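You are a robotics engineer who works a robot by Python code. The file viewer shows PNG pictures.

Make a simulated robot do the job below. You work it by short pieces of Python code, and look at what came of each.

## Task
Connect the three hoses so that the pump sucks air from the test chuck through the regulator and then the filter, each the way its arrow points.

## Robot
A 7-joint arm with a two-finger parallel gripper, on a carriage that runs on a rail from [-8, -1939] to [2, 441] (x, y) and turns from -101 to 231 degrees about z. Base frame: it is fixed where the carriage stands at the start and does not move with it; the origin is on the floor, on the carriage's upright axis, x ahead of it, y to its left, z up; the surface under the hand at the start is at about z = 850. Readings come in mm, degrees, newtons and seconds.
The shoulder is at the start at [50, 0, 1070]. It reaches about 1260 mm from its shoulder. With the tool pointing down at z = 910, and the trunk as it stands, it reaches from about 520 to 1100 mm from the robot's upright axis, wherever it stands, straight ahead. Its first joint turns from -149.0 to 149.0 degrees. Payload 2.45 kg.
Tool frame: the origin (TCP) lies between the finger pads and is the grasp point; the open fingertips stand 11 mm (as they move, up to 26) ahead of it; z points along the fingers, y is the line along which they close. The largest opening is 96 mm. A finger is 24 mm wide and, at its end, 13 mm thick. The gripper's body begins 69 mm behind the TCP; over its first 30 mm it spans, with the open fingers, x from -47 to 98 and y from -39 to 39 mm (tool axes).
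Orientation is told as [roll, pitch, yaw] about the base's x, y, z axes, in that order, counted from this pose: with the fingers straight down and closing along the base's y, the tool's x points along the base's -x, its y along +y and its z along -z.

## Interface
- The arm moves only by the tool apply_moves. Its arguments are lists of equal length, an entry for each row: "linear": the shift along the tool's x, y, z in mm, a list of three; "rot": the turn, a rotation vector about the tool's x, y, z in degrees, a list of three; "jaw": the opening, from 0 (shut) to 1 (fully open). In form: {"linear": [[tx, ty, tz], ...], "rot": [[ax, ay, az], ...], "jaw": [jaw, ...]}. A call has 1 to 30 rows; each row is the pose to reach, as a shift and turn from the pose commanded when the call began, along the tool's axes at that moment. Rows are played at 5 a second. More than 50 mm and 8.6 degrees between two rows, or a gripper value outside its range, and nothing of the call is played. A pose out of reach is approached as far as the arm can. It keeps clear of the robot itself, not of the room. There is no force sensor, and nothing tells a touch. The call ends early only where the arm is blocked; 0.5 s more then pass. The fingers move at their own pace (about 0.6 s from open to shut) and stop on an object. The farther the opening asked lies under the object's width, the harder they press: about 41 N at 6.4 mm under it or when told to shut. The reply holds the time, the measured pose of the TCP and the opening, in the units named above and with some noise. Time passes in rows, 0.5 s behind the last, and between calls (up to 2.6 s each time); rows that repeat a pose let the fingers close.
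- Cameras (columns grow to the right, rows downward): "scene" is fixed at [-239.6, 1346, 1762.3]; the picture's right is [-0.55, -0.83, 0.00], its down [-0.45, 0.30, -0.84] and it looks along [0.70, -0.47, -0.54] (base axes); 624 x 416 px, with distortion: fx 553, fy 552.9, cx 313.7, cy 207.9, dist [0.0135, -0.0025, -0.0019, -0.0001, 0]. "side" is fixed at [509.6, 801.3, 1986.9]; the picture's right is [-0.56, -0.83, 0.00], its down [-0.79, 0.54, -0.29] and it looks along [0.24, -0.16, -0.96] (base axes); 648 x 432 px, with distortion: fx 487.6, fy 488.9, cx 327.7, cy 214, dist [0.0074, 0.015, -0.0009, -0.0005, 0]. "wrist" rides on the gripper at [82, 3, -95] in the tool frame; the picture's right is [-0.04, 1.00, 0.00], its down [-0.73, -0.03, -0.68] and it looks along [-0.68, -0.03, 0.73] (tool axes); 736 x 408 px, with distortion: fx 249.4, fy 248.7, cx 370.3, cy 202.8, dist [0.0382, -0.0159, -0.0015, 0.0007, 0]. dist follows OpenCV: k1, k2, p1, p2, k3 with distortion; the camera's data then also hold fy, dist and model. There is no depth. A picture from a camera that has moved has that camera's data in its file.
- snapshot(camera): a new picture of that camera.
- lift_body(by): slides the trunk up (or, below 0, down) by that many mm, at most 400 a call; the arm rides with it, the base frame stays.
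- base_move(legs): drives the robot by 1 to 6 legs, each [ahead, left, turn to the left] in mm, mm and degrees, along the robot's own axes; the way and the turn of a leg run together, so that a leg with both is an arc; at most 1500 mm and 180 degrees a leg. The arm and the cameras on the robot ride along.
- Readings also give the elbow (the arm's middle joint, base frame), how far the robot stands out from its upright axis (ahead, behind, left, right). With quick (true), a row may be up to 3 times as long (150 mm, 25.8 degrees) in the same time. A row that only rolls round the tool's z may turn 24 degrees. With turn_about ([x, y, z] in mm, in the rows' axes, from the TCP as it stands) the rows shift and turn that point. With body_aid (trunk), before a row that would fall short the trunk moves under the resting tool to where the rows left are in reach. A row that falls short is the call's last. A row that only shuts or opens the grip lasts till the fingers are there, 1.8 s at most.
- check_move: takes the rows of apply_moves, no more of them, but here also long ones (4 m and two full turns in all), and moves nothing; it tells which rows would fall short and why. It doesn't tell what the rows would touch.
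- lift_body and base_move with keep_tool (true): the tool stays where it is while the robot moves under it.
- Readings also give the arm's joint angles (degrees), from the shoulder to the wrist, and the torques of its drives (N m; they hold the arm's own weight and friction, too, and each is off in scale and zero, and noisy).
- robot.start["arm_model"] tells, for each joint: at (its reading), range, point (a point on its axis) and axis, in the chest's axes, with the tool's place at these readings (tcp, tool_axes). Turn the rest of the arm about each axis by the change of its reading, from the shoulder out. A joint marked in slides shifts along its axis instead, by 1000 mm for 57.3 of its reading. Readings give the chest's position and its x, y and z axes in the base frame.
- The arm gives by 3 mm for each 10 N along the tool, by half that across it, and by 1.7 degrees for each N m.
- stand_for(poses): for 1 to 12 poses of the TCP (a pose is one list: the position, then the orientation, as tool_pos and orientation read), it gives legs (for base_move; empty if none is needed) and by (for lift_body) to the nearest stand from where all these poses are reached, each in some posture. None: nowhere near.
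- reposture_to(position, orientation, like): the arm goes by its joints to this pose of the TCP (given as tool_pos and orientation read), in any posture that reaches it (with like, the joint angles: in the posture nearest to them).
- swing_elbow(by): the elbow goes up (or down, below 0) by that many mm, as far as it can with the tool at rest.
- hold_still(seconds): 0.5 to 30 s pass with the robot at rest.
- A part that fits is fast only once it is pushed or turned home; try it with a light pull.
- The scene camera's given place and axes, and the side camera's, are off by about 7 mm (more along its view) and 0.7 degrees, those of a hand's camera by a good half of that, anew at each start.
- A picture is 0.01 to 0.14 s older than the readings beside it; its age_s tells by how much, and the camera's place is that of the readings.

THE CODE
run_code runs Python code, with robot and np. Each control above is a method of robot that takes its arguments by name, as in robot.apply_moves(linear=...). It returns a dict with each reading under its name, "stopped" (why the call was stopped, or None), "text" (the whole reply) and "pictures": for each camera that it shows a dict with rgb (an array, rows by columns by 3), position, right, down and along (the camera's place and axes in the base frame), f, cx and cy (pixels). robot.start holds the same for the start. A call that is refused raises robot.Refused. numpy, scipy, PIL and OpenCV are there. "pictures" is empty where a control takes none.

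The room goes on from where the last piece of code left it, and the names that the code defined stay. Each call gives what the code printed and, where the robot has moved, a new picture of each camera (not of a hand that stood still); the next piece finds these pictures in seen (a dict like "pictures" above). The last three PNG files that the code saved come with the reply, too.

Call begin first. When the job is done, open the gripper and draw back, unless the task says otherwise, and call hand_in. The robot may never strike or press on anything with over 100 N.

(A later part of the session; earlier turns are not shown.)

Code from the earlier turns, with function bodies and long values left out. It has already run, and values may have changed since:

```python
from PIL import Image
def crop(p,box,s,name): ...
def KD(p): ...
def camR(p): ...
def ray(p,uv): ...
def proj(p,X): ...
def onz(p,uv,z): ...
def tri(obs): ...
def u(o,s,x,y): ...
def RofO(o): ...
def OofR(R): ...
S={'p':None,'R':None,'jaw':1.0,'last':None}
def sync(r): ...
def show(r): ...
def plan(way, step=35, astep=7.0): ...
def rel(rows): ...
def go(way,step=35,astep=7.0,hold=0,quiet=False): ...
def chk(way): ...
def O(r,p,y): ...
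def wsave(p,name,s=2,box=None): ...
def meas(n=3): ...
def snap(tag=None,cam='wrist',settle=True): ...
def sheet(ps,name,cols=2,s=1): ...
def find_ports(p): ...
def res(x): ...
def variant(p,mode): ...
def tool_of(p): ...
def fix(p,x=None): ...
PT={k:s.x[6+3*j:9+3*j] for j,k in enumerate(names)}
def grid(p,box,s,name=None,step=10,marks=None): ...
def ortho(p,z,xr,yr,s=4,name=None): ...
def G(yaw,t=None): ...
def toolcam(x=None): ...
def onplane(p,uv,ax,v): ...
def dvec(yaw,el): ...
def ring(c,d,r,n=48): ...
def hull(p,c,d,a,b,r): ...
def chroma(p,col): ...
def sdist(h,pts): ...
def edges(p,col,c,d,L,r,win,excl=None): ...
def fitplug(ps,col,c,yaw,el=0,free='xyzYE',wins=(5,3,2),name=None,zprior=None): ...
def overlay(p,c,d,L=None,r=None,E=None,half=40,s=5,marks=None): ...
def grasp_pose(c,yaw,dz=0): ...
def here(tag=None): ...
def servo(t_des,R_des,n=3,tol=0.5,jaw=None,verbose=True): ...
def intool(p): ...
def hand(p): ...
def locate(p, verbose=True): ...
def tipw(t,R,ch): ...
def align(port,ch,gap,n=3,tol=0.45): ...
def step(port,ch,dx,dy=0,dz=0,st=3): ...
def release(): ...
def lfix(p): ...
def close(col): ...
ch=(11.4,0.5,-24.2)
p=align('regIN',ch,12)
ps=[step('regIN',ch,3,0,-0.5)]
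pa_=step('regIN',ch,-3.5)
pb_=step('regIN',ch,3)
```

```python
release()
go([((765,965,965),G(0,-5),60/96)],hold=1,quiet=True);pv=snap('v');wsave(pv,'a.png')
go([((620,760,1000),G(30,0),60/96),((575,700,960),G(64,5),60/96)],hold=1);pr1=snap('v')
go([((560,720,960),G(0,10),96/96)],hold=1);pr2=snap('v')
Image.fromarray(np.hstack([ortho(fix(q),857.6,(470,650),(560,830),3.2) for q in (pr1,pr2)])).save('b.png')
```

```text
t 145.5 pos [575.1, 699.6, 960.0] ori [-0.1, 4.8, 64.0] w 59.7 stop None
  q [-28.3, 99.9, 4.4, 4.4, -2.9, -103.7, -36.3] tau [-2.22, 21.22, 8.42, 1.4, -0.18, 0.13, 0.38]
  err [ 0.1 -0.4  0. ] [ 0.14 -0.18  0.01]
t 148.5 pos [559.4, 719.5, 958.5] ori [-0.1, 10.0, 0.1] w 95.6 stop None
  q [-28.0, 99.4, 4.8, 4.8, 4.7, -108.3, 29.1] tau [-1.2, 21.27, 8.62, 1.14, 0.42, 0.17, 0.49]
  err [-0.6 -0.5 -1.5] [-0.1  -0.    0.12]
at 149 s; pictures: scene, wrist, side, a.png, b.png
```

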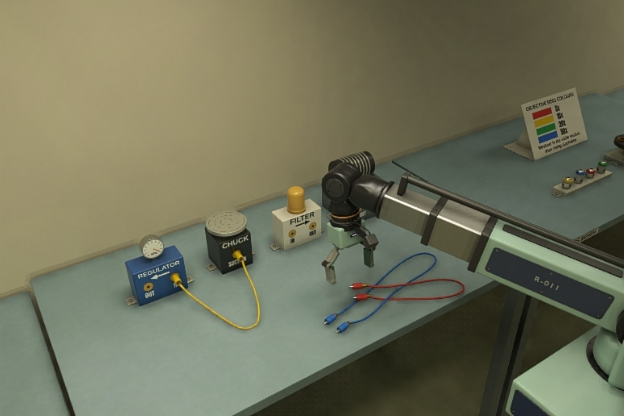

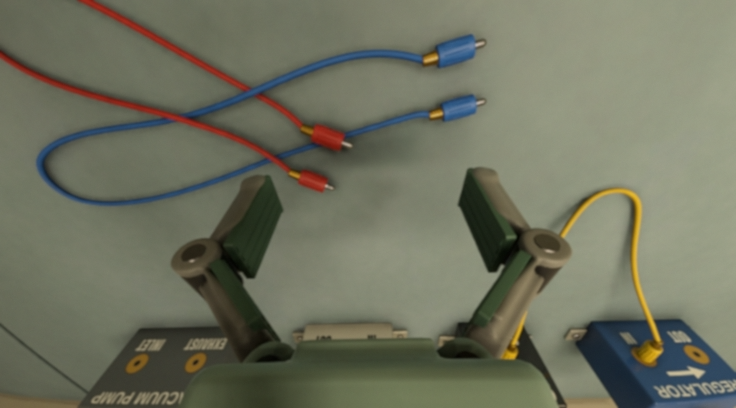

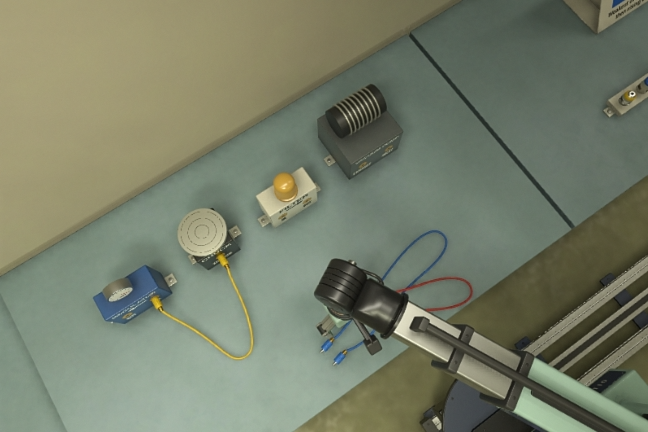

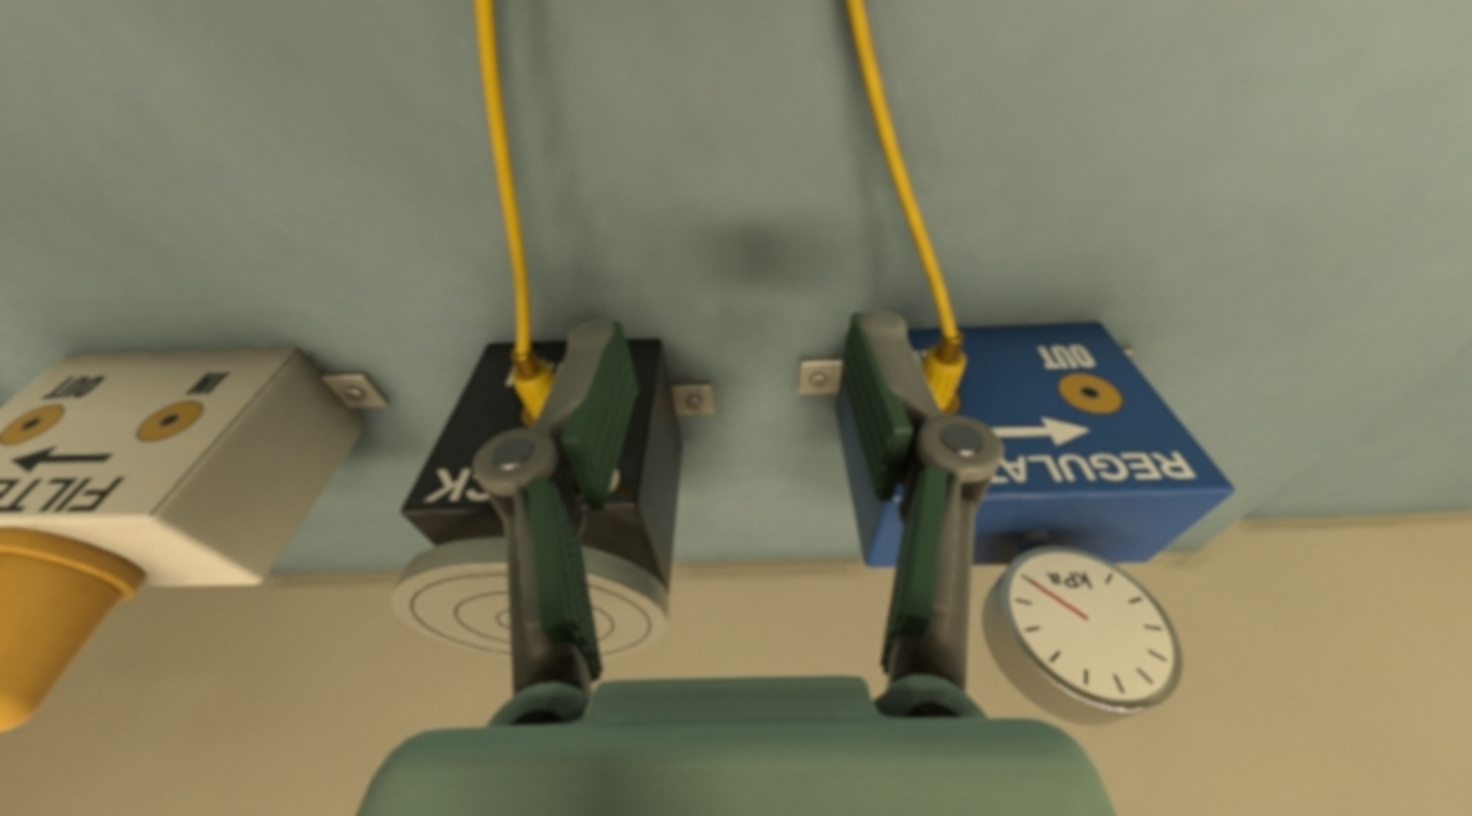

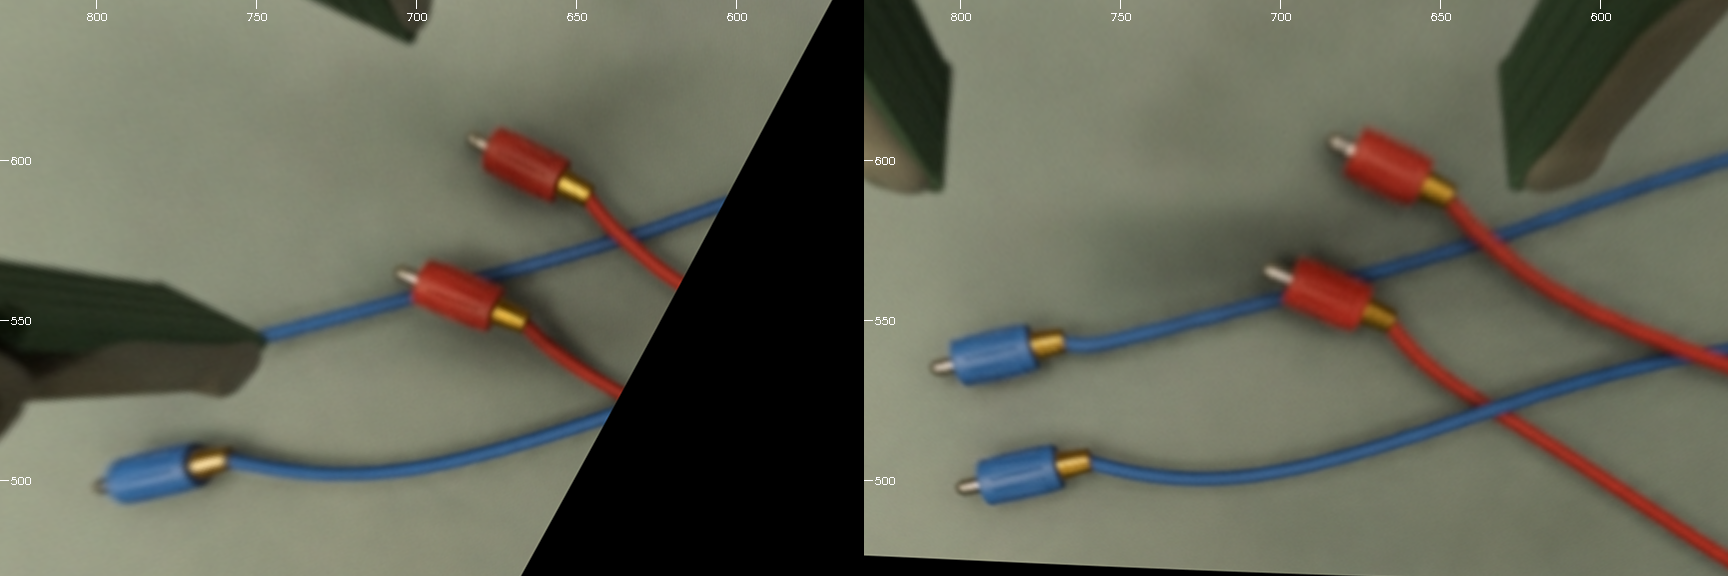

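```python
vs=[fix(pr1),lfix(pr2)]
x=fitplug(vs,'r',(598.5,666,857.6),64,free='xyzYE',name='a.png')
c=x[:3];yaw=x[3]
t,R=grasp_pose(c,yaw,15)
chk([(t+[0,0,50],R,24/96),(t-[0,0,15],R,24/96)])
go([(t+[0,0,50],R,24/96),(t,R,24/96,12)],hold=1)
p3=snap('v')
x=fitplug([fix(p3)],'r',c,yaw,free='xyzY',name='b.png')
x=fitplug(vs+[fix(p3)],'r',c,yaw,free='xyzYE')
h=fitplug([hand(p3)],'r',(10.5,0.4,-37),0,free='xyzY')
```

```text
fit [599.03 665.98 855.95  64.47   2.07  23.     7.3 ] rms 0.3 [61, 48]
every row is in reach
t 152.6 pos [594.1, 655.3, 894.5] ori [0.0, -18.0, 64.1] w 23.8 stop None
  q [-17.7, 93.3, 2.3, 2.3, 13.2, -80.9, -47.2] tau [-3.37, 18.57, 2.91, -0.75, 0.52, 0.52, 0.5]
  err [-0.41 -1.2  -0.3 ] [ 0.   -0.   -0.37]
fit [597.92 664.86 856.91  63.85   0.    23.     7.3 ] rms 0.28 [59]
fit [598.4  665.63 856.92  63.42  -4.3   23.     7.3 ] rms 0.35 [60, 47, 59]
fit [  9.87   1.47 -37.18  -0.27   0.    23.     7.3 ] rms 0.3 [59]
at 153 s; pictures: scene, wrist, side, a.png, b.png
```

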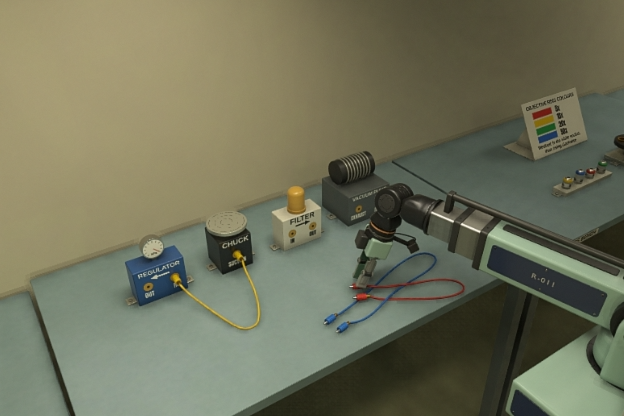

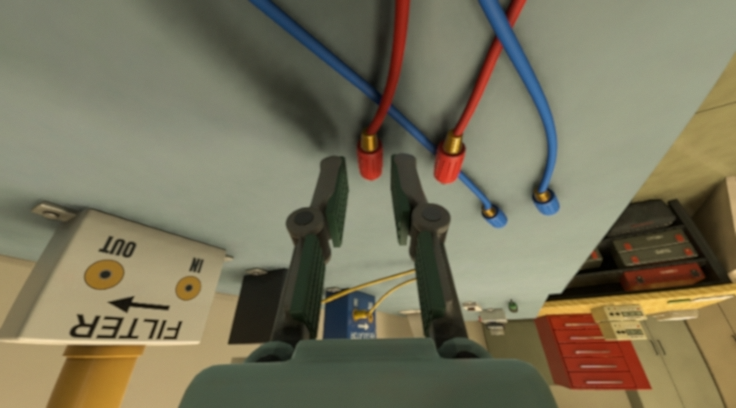

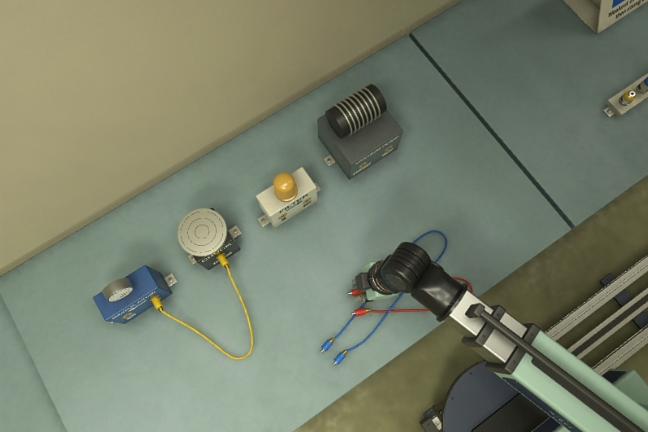

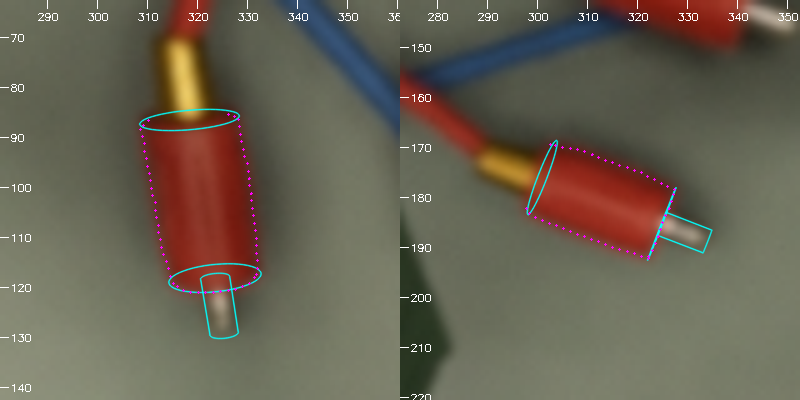

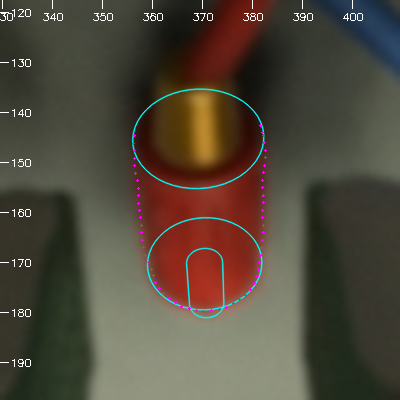

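```python
go([(S['p']+[0,0,-15.3],None,None,6)],hold=1)
p=snap('g');h=fitplug([hand(p)],'r',(10.5,0,-22),0,free='xyzY')
pc,h,h2=close('r')
go([(S['p']+[0,0,20],None,0,10),((620,620,925),G(50),0,15)],hold=1)
p=snap('l')
Image.fromarray(np.hstack([grid(q,(335,135,405,230),7) for q in (pc,p)])).save('a.png')
```

```text
t 154.2 pos [594.5, 655.0, 879.7] ori [0.1, -18.0, 64.1] w 23.8 stop None
  q [-17.8, 91.6, 2.3, 2.3, 13.2, -79.3, -47.5] tau [-1.56, 19.12, 2.27, -1.89, 0.51, 0.54, 0.42]
  err [-0.01 -1.5   0.2 ] [ 0.04  0.09 -0.34]
fit [  8.88   1.59 -21.78  -0.34   0.    23.     7.3 ] rms 0.26 [55]
t 156.6 pos [594.7, 655.0, 879.5] ori [0.0, -18.0, 64.2] w 14.8 stop None
  q [-17.8, 91.6, 2.3, 2.3, 13.2, -79.3, -47.6] tau [-2.51, 18.58, 3.6, -2.16, 0.57, 0.59, 0.38]
  err [ 0.19 -1.5   0.  ] [-0.   -0.   -0.27]
fit [  9.38   0.53 -22.2    0.24   0.    23.     7.3 ] rms 0.23 [54]
fit [ 10.18   0.52 -22.65   0.28   0.    23.     7.3 ] rms 0.22 [54]
t 158.8 pos [619.4, 618.8, 922.9] ori [0.3, -17.9, 49.9] w 14.8 stop None
  q [-14.6, 96.3, 2.5, 2.5, 10.6, -81.7, -35.7] tau [-1.44, 20.19, 6.73, 0.59, 0.35, 0.65, 0.4]
  err [-0.6 -1.2 -2.1] [ 0.11  0.28 -0.01]
at 159 s; pictures: scene, wrist, side, a.png
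```

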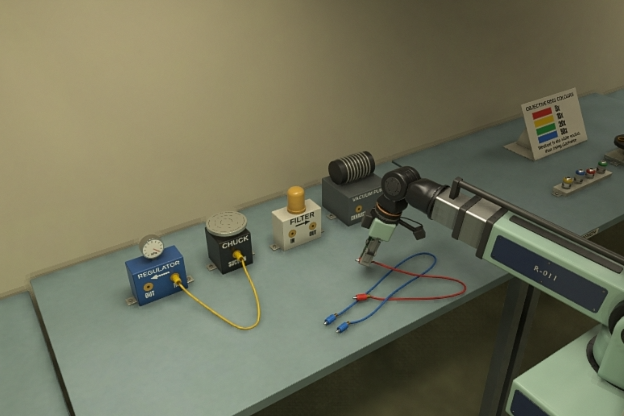

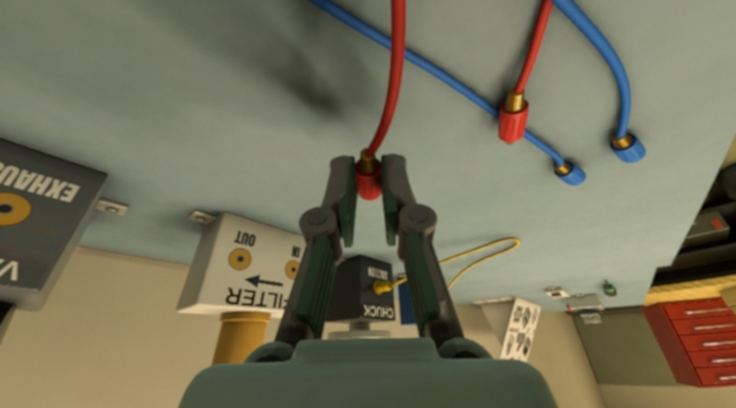

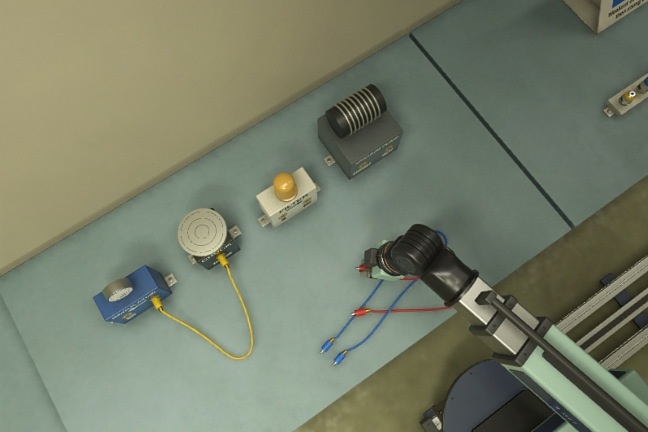

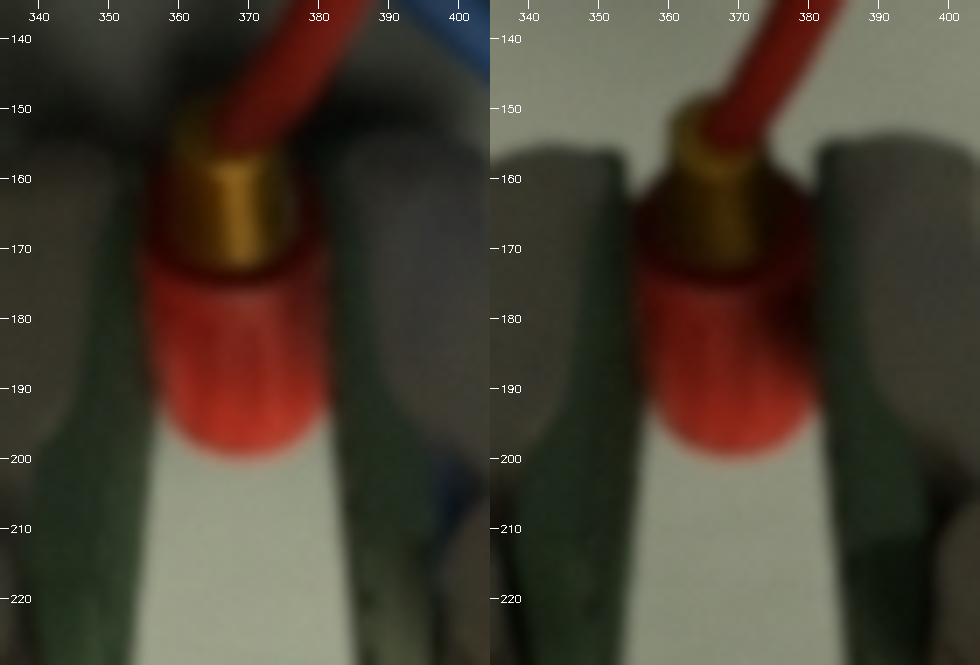

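```python
P1=PT['inlet']
go([((690,500,925),G(20),0,15),((770,P1[1],P1[2]+23),G(0),0,15)],hold=2)
p=snap('pre')
Image.fromarray(np.hstack([grid(q,(335,135,405,230),7) for q in (pc,p)])).save('a.png')
```

```text
t 163.6 pos [770.2, 408.6, 924.4] ori [0.0, -18.0, 0.2] w 14.8 stop None
  q [1.9, 95.1, 5.6, 5.6, 0.7, -77.2, -2.2] tau [-1.59, 24.15, 5.8, -0.71, 0.0, 0.71, 0.56]
  err [ 0.2  -1.46  2.39] [ 0.  -0.   0.2]
at 164 s; pictures: scene, wrist, side, a.png
```

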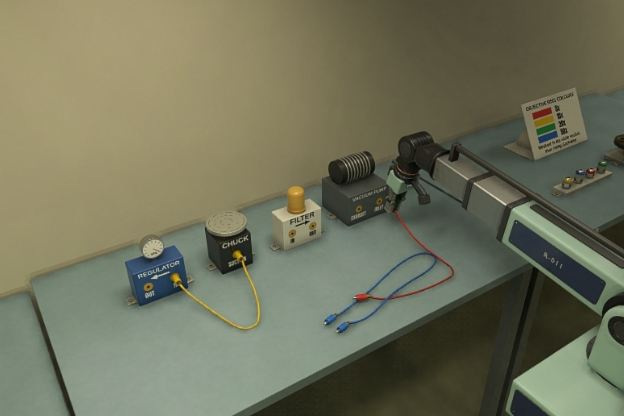

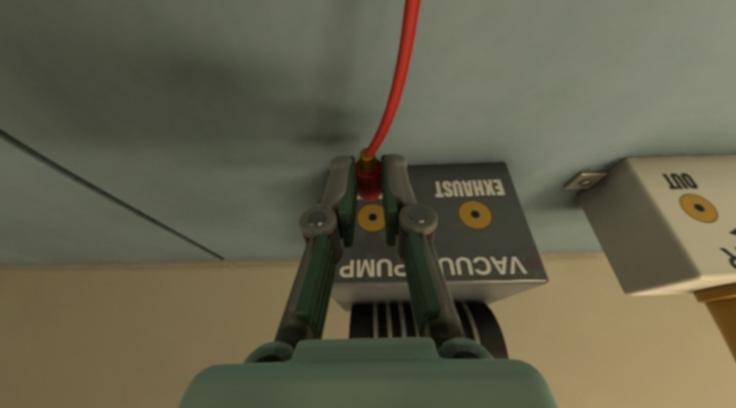

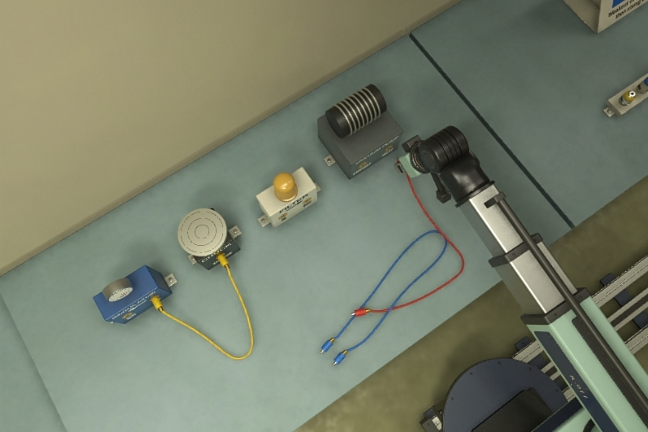

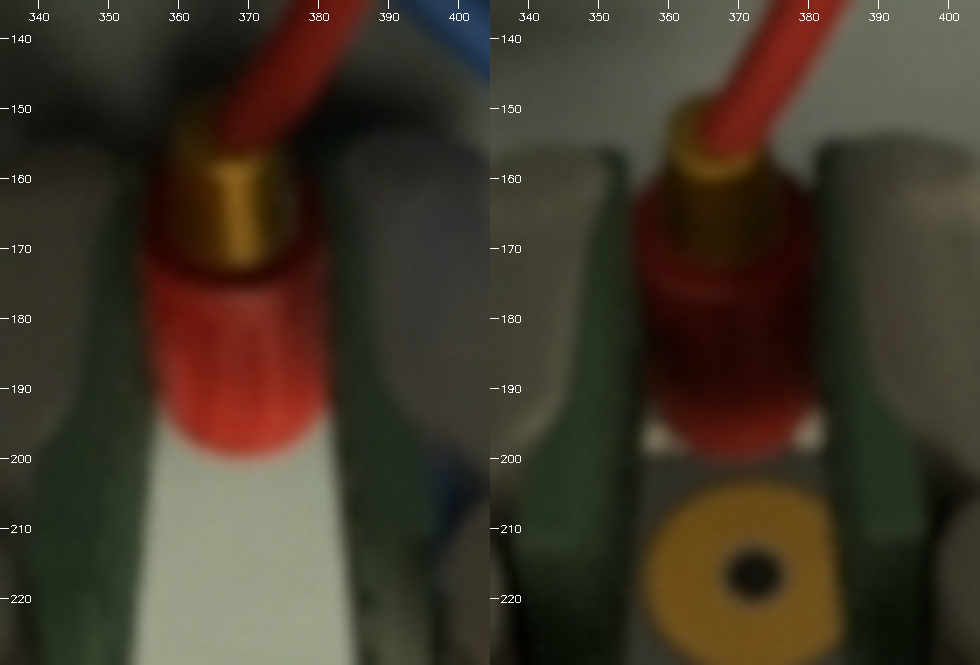

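```python
ch=(9.6,0.5,-22.3)
p=align('inlet',ch,12)
def push(port,ch,nmax=8):
    ps=[step(port,ch,9)]
    t,R=locate(ps[-1],False);e=PT[port]-tipw(t,R,ch);base=(S['p']-t)[0]
    if np.abs(e[1:]).max()>0.5: ps.append(step(port,ch,0,e[1]*0.8,e[2]*0.8))
    for i in range(nmax):
        ps.append(step(port,ch,3))
        t,R=locate(ps[-1],False)
        if (S['p']-t)[0]-base>7: break
    Image.fromarray(np.hstack([grid(q,(345,140,395,225),4) for q in ps])).save('a.png')
    return ps
ps=push('inlet',ch)
```

```text
loc ['filOUT', 'exh', 'inlet'] [ 0.06  0.3  -0.28 -0.01  0.   -0.01] res [-0.2 -0.   0.2  0.1  0.  -0.1]
 tip err [19.91  0.55 -1.77] cmd-est [ 0.    1.11 -1.09]
  loc ['exh'] [ 0.08  0.23  0.34  0.01 -0.    0.  ] res [0.1 0.1]
 tip err [-0.85 -1.02  0.4 ] cmd-est [-0.82  0.13 -0.65]
  loc ['exh'] [ 0.04 -0.07  0.02  0.   -0.   -0.  ] res [-0.  0.]
 tip err [0.19 0.53 0.33] cmd-est [-0.65  0.66 -0.35]
  loc ['exh'] [ 0.15  0.    0.28  0.   -0.   -0.  ] res [0.  0.1]
 tip err [-0.56 -0.45  0.6 ] cmd-est [-1.19  0.21  0.26]
tip-port [-3.15  0.56 -0.7 ] cmd-est [-0.48  0.09  0.37] rot [-0.02 -0.03  0.18] tau [-2.38, 24.13, 5.3, -0.18, 0.02, 0.66, 0.53] w 14.8
tip-port [-3.2   0.56 -0.66] cmd-est [-0.43 -0.35  0.88] rot [-0.02 -0.03  0.18] tau [-2.23, 23.41, 4.97, -1.33, 0.03, 0.7, 0.37] w 14.8
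tip-port [-1.01  0.11  0.34] cmd-est [ 0.38  0.16 -0.09] rot [ 0.02 -0.06  0.28] tau [-0.73, 23.27, 7.38, 1.21, -0.32, 0.83, 0.47] w 14.8
tip-port [0.66 0.05 0.43] cmd-est [ 1.66  0.2  -0.27] rot [0.01 0.09 0.24] tau [-0.8, 23.09, 9.95, 2.99, -0.39, 1.25, 0.64] w 14.8
tip-port [2.48 0.18 0.36] cmd-est [ 2.75  0.12 -0.31] rot [0.08 0.32 0.28] tau [-1.3, 23.15, 14.17, 6.29, -0.46, 1.89, 0.53] w 14.8
tip-port [3.86 0.4  0.18] cmd-est [ 4.27 -0.15 -0.28] rot [0.01 0.59 0.24] tau [-1.34, 24.23, 18.96, 9.63, -0.18, 2.49, 0.41] w 14.8
tip-port [7.47 0.15 0.32] cmd-est [ 3.67  0.15 -0.4 ] rot [0.12 0.56 0.27] tau [-1.74, 24.22, 16.25, 6.04, -0.46, 2.16, 0.45] w 14.8
tip-port [8.27 0.47 0.12] cmd-est [ 5.77 -0.29 -0.32] rot [-0.03  0.79  0.13] tau [-2.26, 25.15, 22.92, 13.03, 0.08, 3.37, 0.52] w 14.8
tip-port [8.07 0.34 0.3 ] cmd-est [ 8.82 -0.13 -0.71] rot [0.01 1.19 0.17] tau [-1.29, 27.08, 32.72, 19.81, -0.33, 4.77, 0.3] w 14.8
at 179 s; pictures: scene, wrist, side, a.png
```

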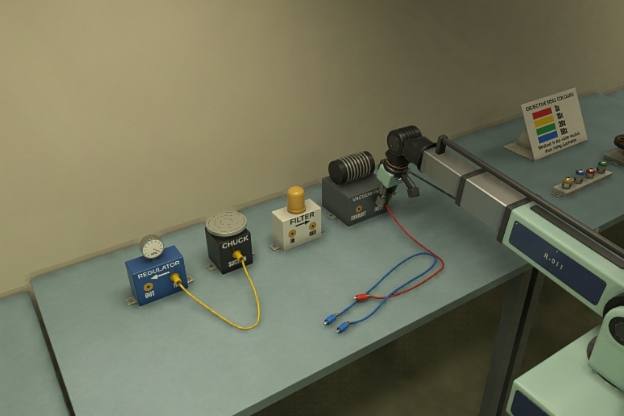

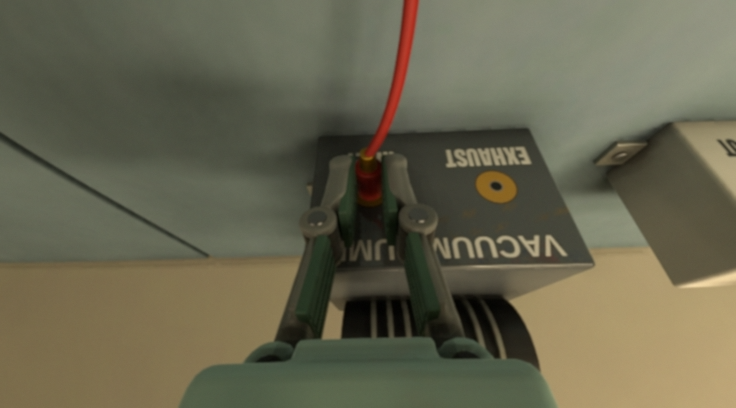

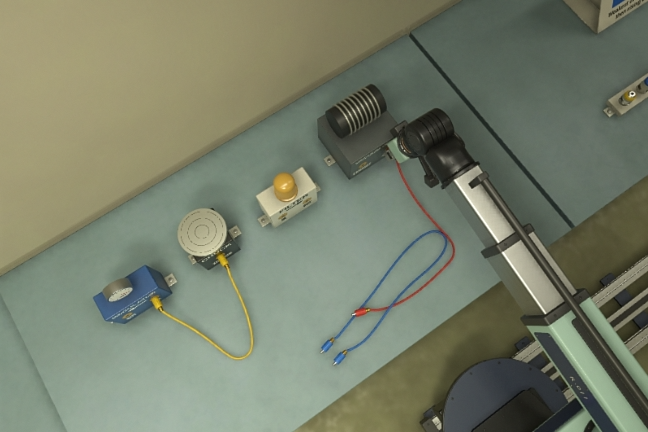

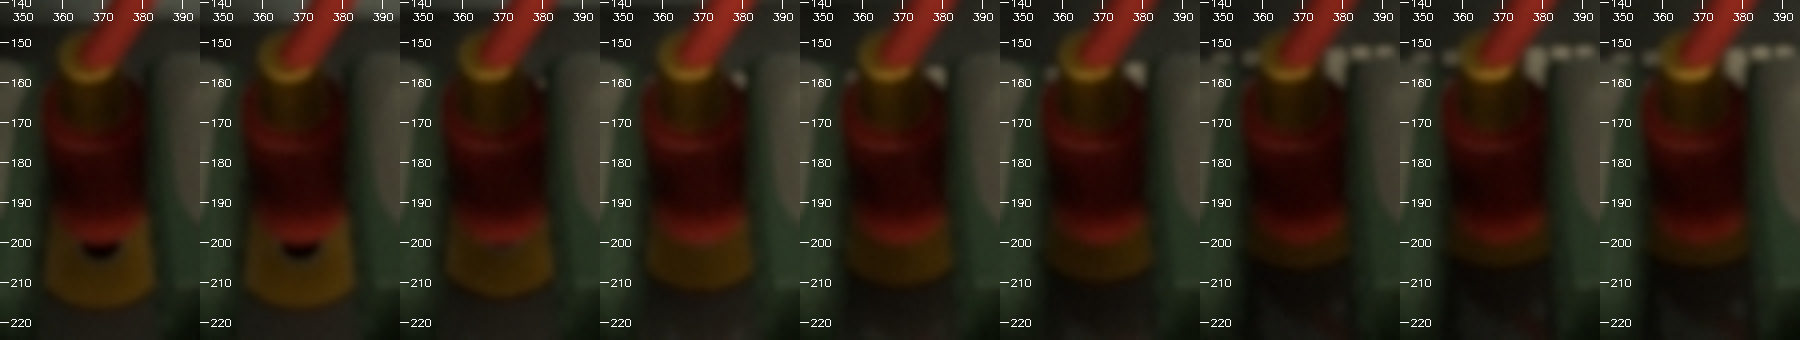

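```python
step('inlet',ch,-9.3);step('inlet',ch,-2.7);step('inlet',ch,2.7)
release()
go([((640,560,1000),G(20,10),96/96)],hold=1,quiet=True);pv=snap('v')
go([((570,680,980),G(0,10),96/96)],hold=1,quiet=True);pr2=snap('v')
ortho(fix(pr2),855,(440,680),(380,840),3.2,'a.png');
```

```text
tip-port [8.06 0.37 0.32] cmd-est [-0.12 -0.12 -0.26] rot [0.05 0.3  0.21] tau [-0.76, 24.54, 7.53, 1.7, -0.44, 1.14, 0.33] w 14.8
tip-port [8.3  0.47 0.05] cmd-est [-2.84 -0.14  0.32] rot [ 0.13 -0.28  0.31] tau [-1.1, 24.01, -1.07, -5.54, -0.53, -0.41, 0.4] w 14.8
tip-port [7.86 0.31 0.29] cmd-est [ 0.16  0.   -0.13] rot [0.08 0.11 0.3 ] tau [-0.9, 24.3, 8.09, 1.59, -0.63, 0.96, 0.62] w 14.8
at 190 s; pictures: scene, wrist, side, a.png
```

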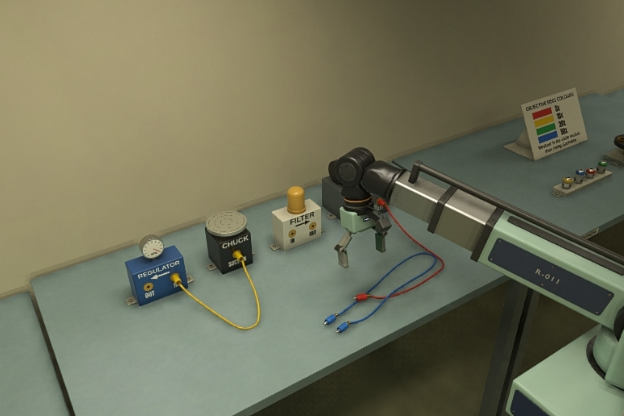

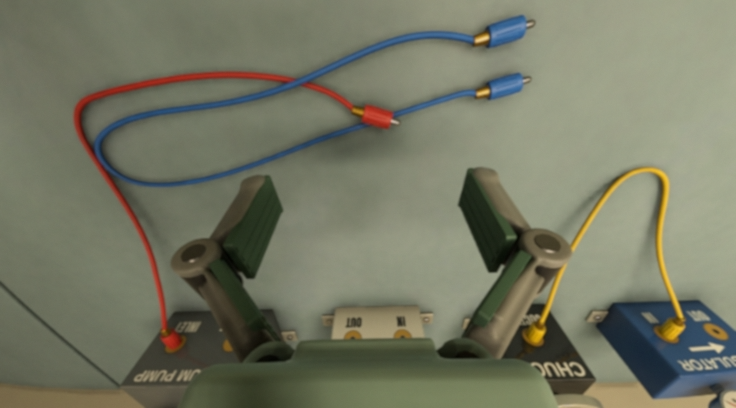

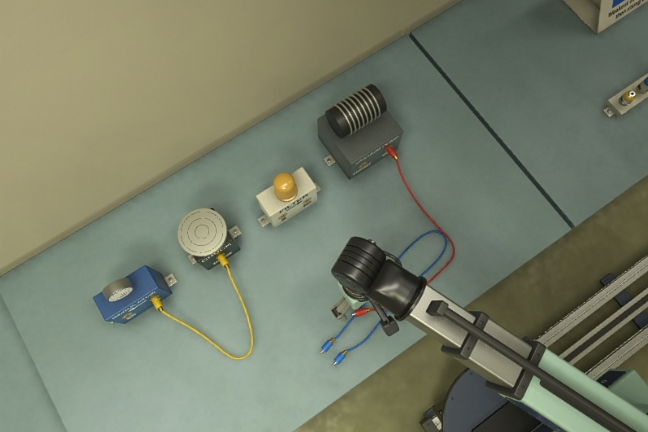

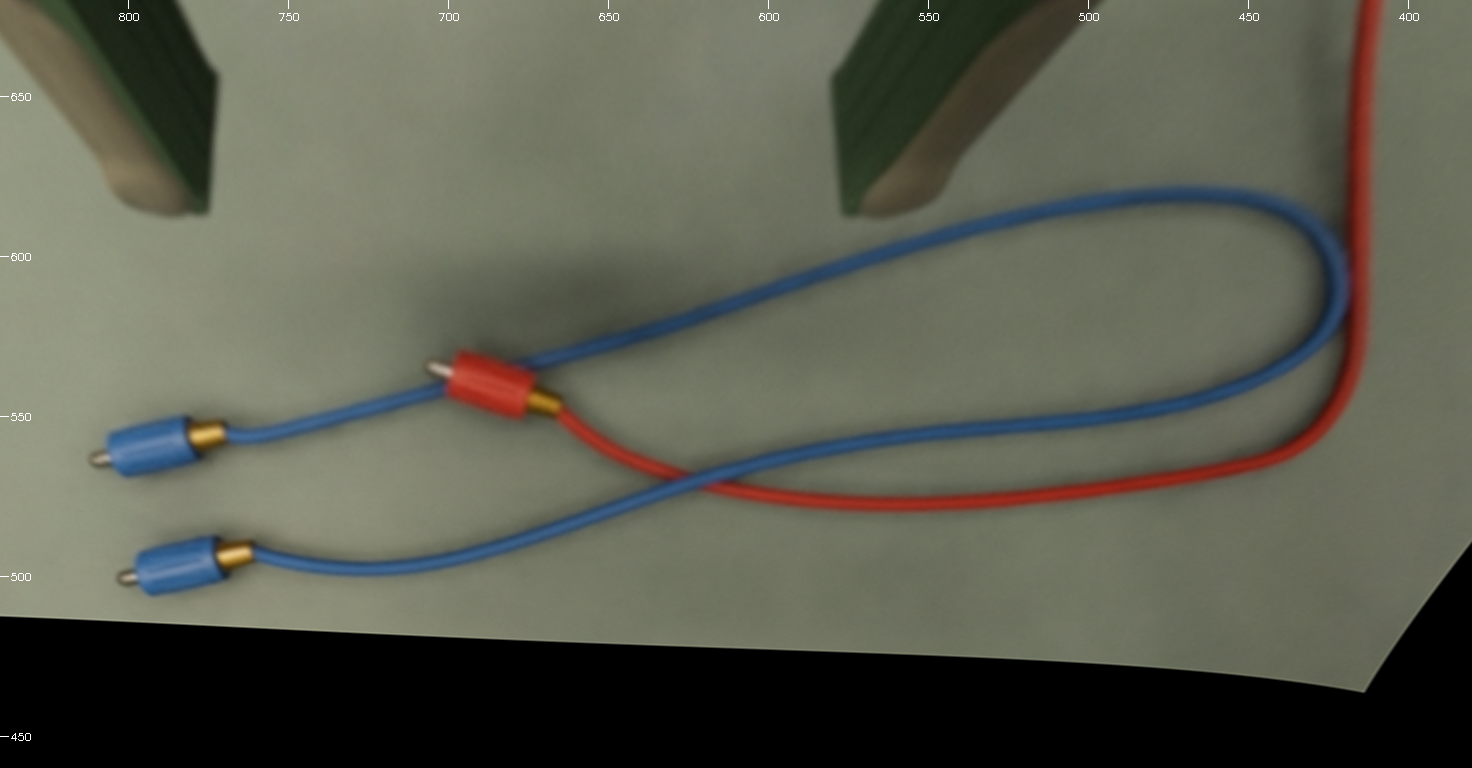

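```python
go([((520,770,960),G(50,5),96/96),((505,765,950),G(100,0),26/96)],hold=1,quiet=True);pb1=snap('v')
vs=[fix(pb1),lfix(pr2)]
x=fitplug(vs,'b',(504,781,857),102,free='xyzYE',name='a.png')
c=x[:3];yaw=x[3]
t,R=grasp_pose(c,yaw,15)
chk([(t+[0,0,30],R,26/96),(t-[0,0,15],R,26/96)])
go([(t+[0,0,30],R,26/96),(t,R,26/96,12)],hold=1)
p3=snap('v')
x=fitplug([fix(p3)],'b',c,yaw,free='xyzY',name='b.png')
h=fitplug([hand(p3)],'b',(10.5,0.4,-37),0,free='xyzY')
```

```text
fit [502.54 779.11 864.87  98.44 -33.11  23.     7.3 ] rms 0.79 [46, 64]
every row is in reach
t 195.9 pos [505.1, 767.8, 893.5] ori [0.0, -17.8, 98.5] w 25.9 stop None
  q [-30.4, 93.2, 2.2, 2.2, 16.5, -86.6, -68.1] tau [-2.72, 18.91, 3.58, -0.99, 0.54, 0.63, 0.38]
  err [ 1.02 -0.93 -1.3 ] [-0.2  -0.03  0.06]
fit [502.46 781.51 855.89 102.2    0.    23.     7.3 ] rms 0.24 [54]
fit [ 14.33   1.3  -38.06   3.87   0.    23.     7.3 ] rms 0.23 [53]
at 196 s; pictures: scene, wrist, side, a.png, b.png
```

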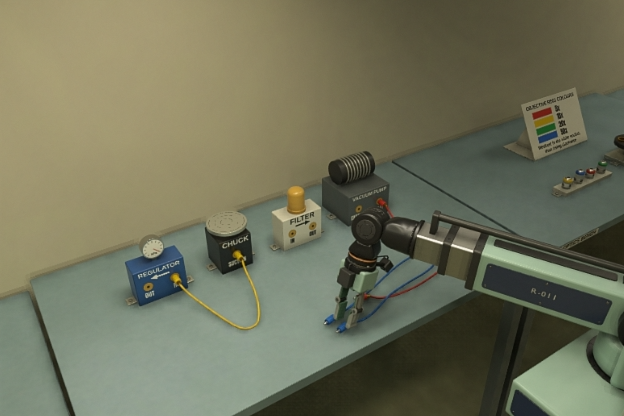

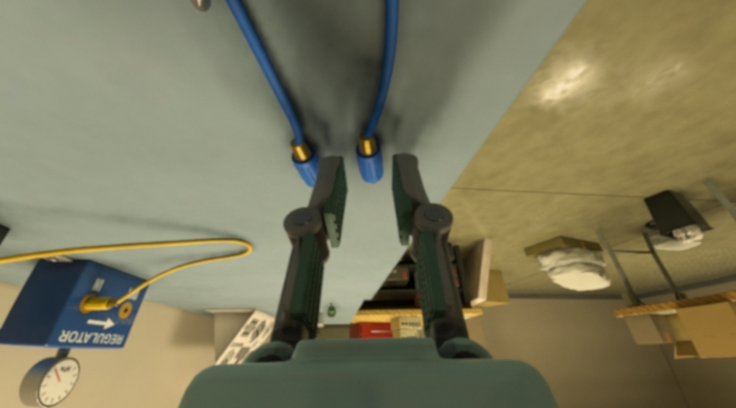

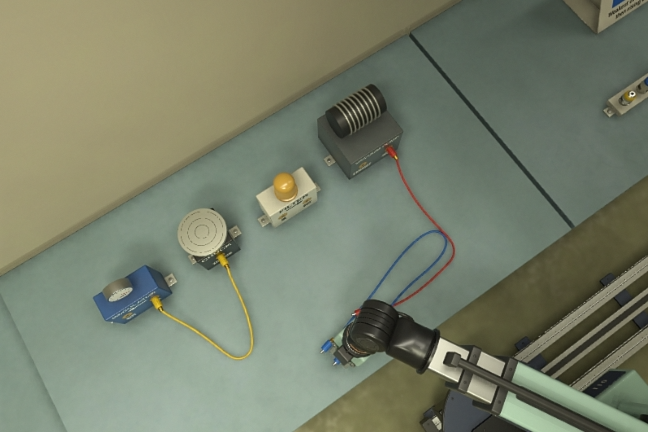

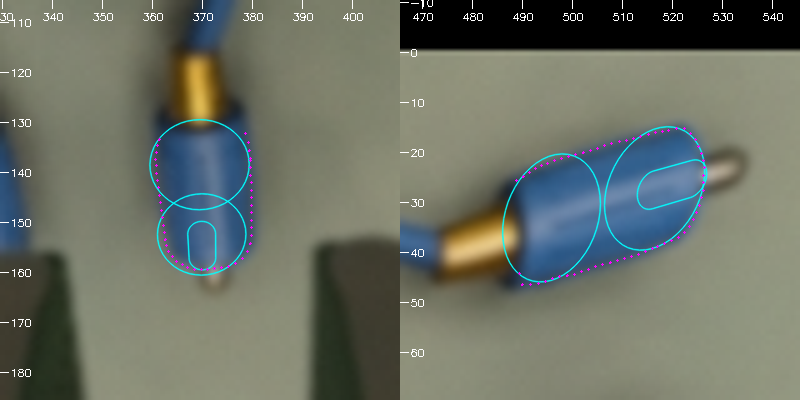

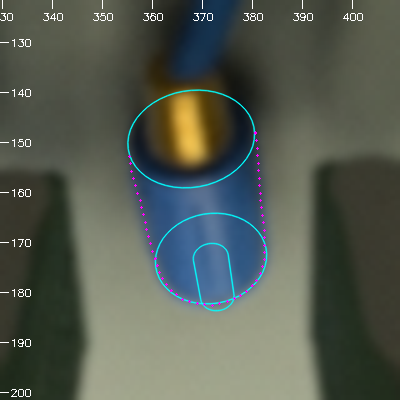

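```python
x=fitplug([fix(p3)],'b',(502.8,780,857),102,free='xyY')
c=x[:3];yaw=x[3]
t,R=grasp_pose(c,yaw,15);off=S['p']-tool_of(p3)[0];print(off)
go([(t+off*0.6,R,None)],hold=1,quiet=True)
p=snap('g');h=fitplug([hand(p)],'b',(10.5,0.4,-37),0,free='xyzY')
go([(S['p']+[0,0,-15.2],None,None,6)],hold=1)
p=snap('g');h=fitplug([hand(p)],'b',(10.5,0.4,-22),0,free='xyzY',name='a.png');h=fitplug([hand(p)],'b',(10.5,0.4,-22.2),0,free='xyY')
```

```text
fit [502.67 779.92 857.   102.33   0.    23.     7.3 ] rms 0.27 [52]
[-1.63  0.68  0.95]
fit [ 13.1    0.94 -39.31   0.26   0.    23.     7.3 ] rms 0.23 [52]
t 198.7 pos [504.3, 770.3, 880.7] ori [-0.1, -17.8, 102.4] w 25.9 stop None
  q [-30.5, 91.8, 2.4, 2.4, 16.9, -86.2, -72.2] tau [-3.28, 18.26, 1.72, -2.35, 0.65, 0.36, 0.53]
  err [0.36 0.23 0.53] [-0.17 -0.14  0.04]
fit [ 11.07   1.2  -23.81   0.02   0.    23.     7.3 ] rms 0.26 [50]
fit [  8.25   1.27 -22.2    0.1    0.    23.     7.3 ] rms 0.33 [50]
at 199 s; pictures: scene, wrist, side, a.png
```

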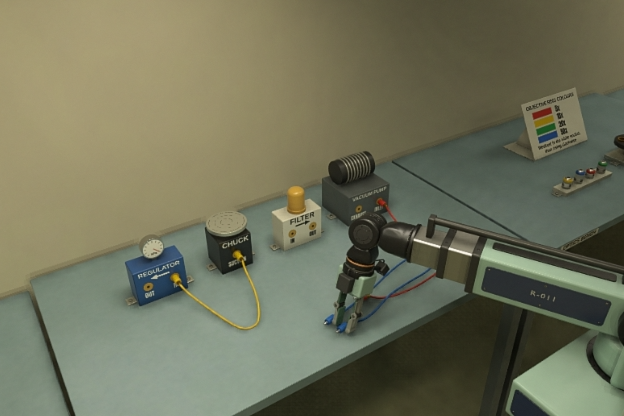

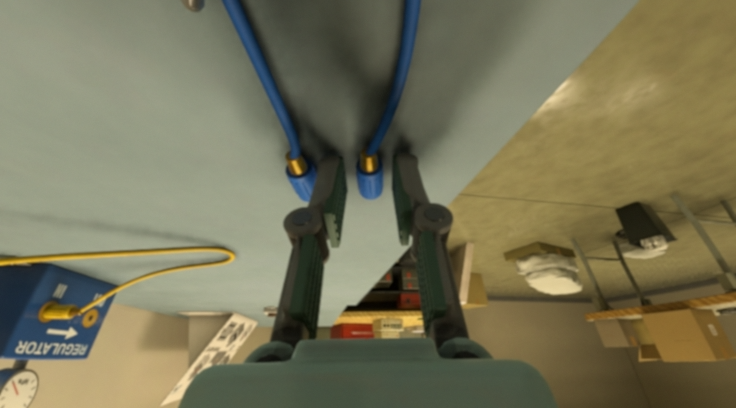

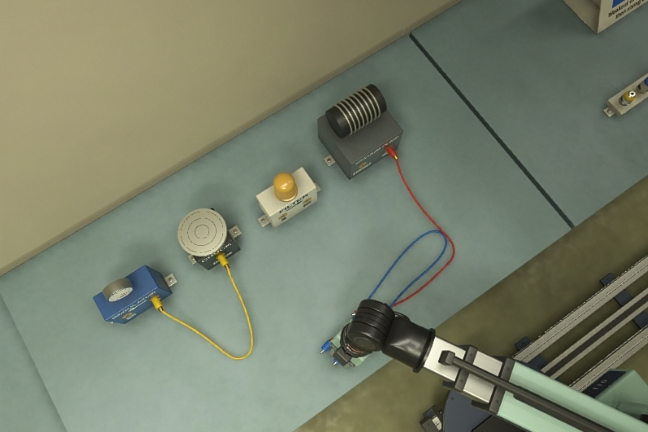

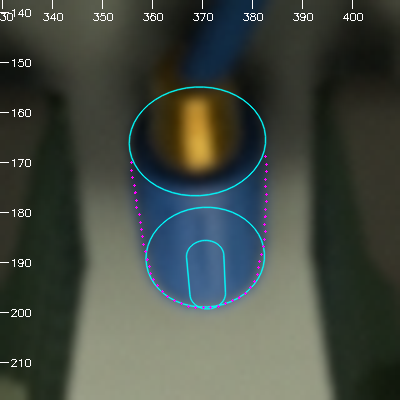

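```python
go([(S['p']+[0,0,-1.3],None,None,6)],hold=1)
p=snap('g');h=fitplug([hand(p)],'b',(10.5,0.4,-22),0,free='xyzY')
pc,h,h2=close('b')
go([(S['p']+[0,0,20],None,0,10),((510,800,970),G(95),0,15),((560,930,990),G(75),0,15)],hold=1)
p=snap('l')
Image.fromarray(np.hstack([grid(q,(335,135,405,230),7) for q in (pc,p)])).save('a.png')
```

```text
t 199.8 pos [505.3, 770.7, 879.3] ori [-0.1, -17.8, 102.4] w 25.9 stop None
  q [-30.5, 91.6, 2.4, 2.4, 16.9, -86.0, -72.2] tau [-1.71, 18.15, 1.32, -1.99, 0.6, 0.35, 0.47]
  err [1.36 0.63 0.43] [-0.17 -0.14  0.04]
fit [ 10.69   1.22 -22.    -0.08   0.    23.     7.3 ] rms 0.24 [51]
t 202.3 pos [505.3, 770.7, 878.8] ori [-0.1, -17.8, 102.4] w 14.9 stop None
  q [-30.5, 91.6, 2.4, 2.4, 16.9, -86.0, -72.2] tau [-2.19, 19.0, 2.45, -2.33, 0.6, 0.46, 0.36]
  err [ 1.36  0.63 -0.07] [-0.17 -0.14  0.04]
fit [ 11.19   0.49 -22.2    0.13   0.    23.     7.3 ] rms 0.18 [47]
fit [ 12.15   0.45 -22.74   0.18   0.    23.     7.3 ] rms 0.17 [48]
t 207.3 pos [561.3, 930.1, 989.4] ori [-0.2, -18.3, 75.1] w 14.9 stop None
  q [-41.4, 100.8, 5.9, 5.9, 9.9, -85.5, -33.2] tau [-2.1, 22.44, 11.18, 1.73, 0.47, 0.54, 0.32]
  err [ 1.3  0.1 -0.6] [ 0.24 -0.26  0.04]
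at 208 s; pictures: scene, wrist, side, a.png
```

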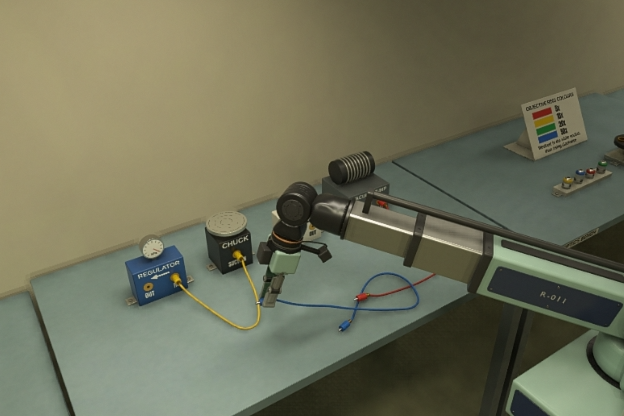

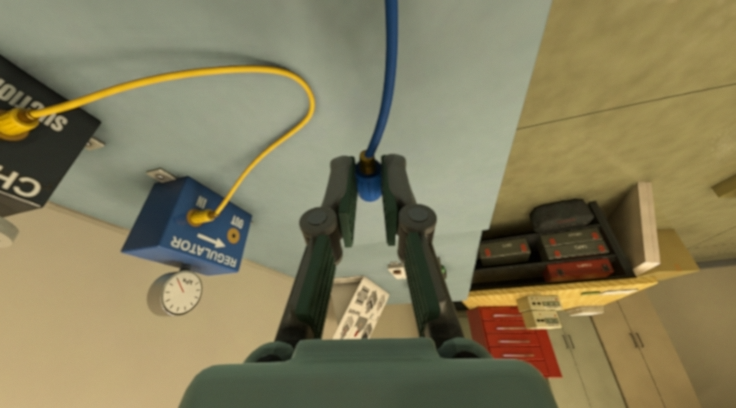

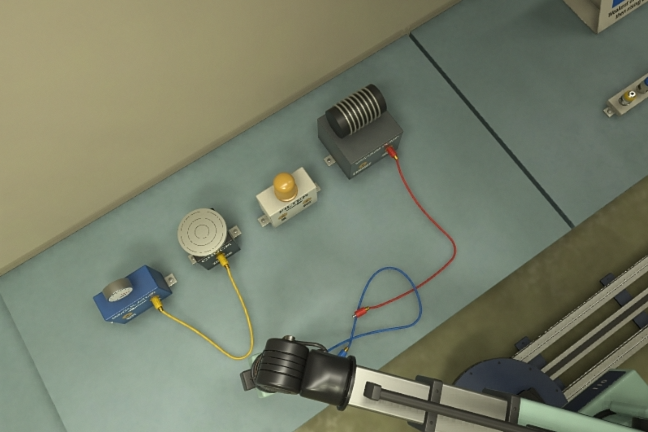

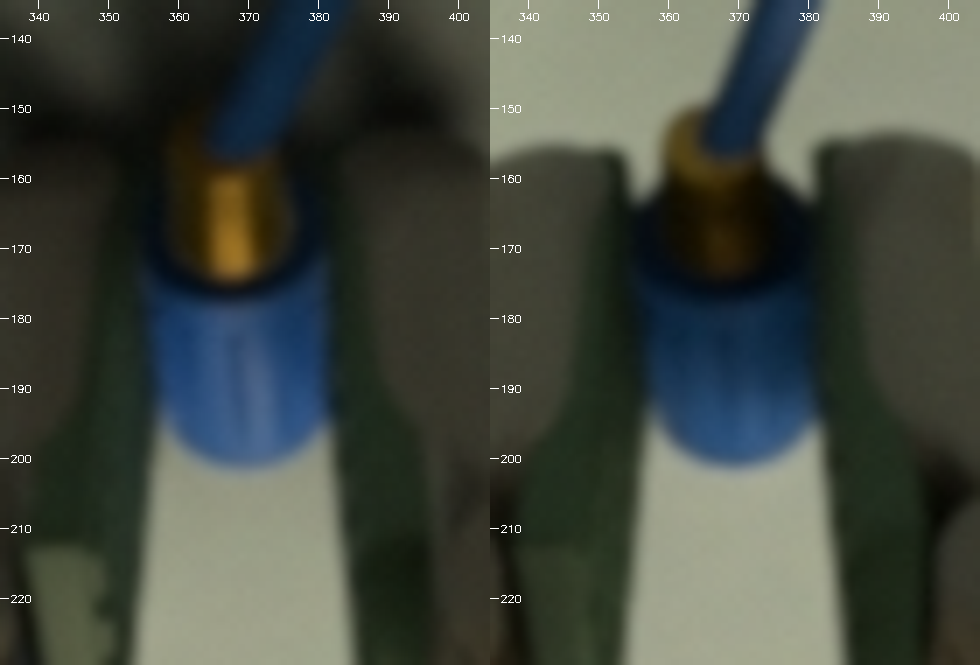

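```python
s0=seen['scene']
go([((640,1010,990),G(55),0,15)],hold=1)
s1=robot.snapshot(camera='scene')['pictures']['scene']
Image.fromarray(np.vstack([grid(q,(220,240,470,350),5,step=50) for q in (s0,s1)])).save('a.png')
```

```text
t 209.9 pos [640.5, 1009.7, 989.4] ori [0.1, -17.8, 55.1] w 14.9 stop None
  q [-43.6, 99.3, 8.9, 8.9, 3.6, -81.8, -11.4] tau [-2.24, 25.8, 8.55, 2.66, 0.34, 0.66, 0.57]
  err [ 0.5 -0.3 -0.6] [-0.11  0.19  0.13]
at 210 s; pictures: scene, wrist, side, a.png
```

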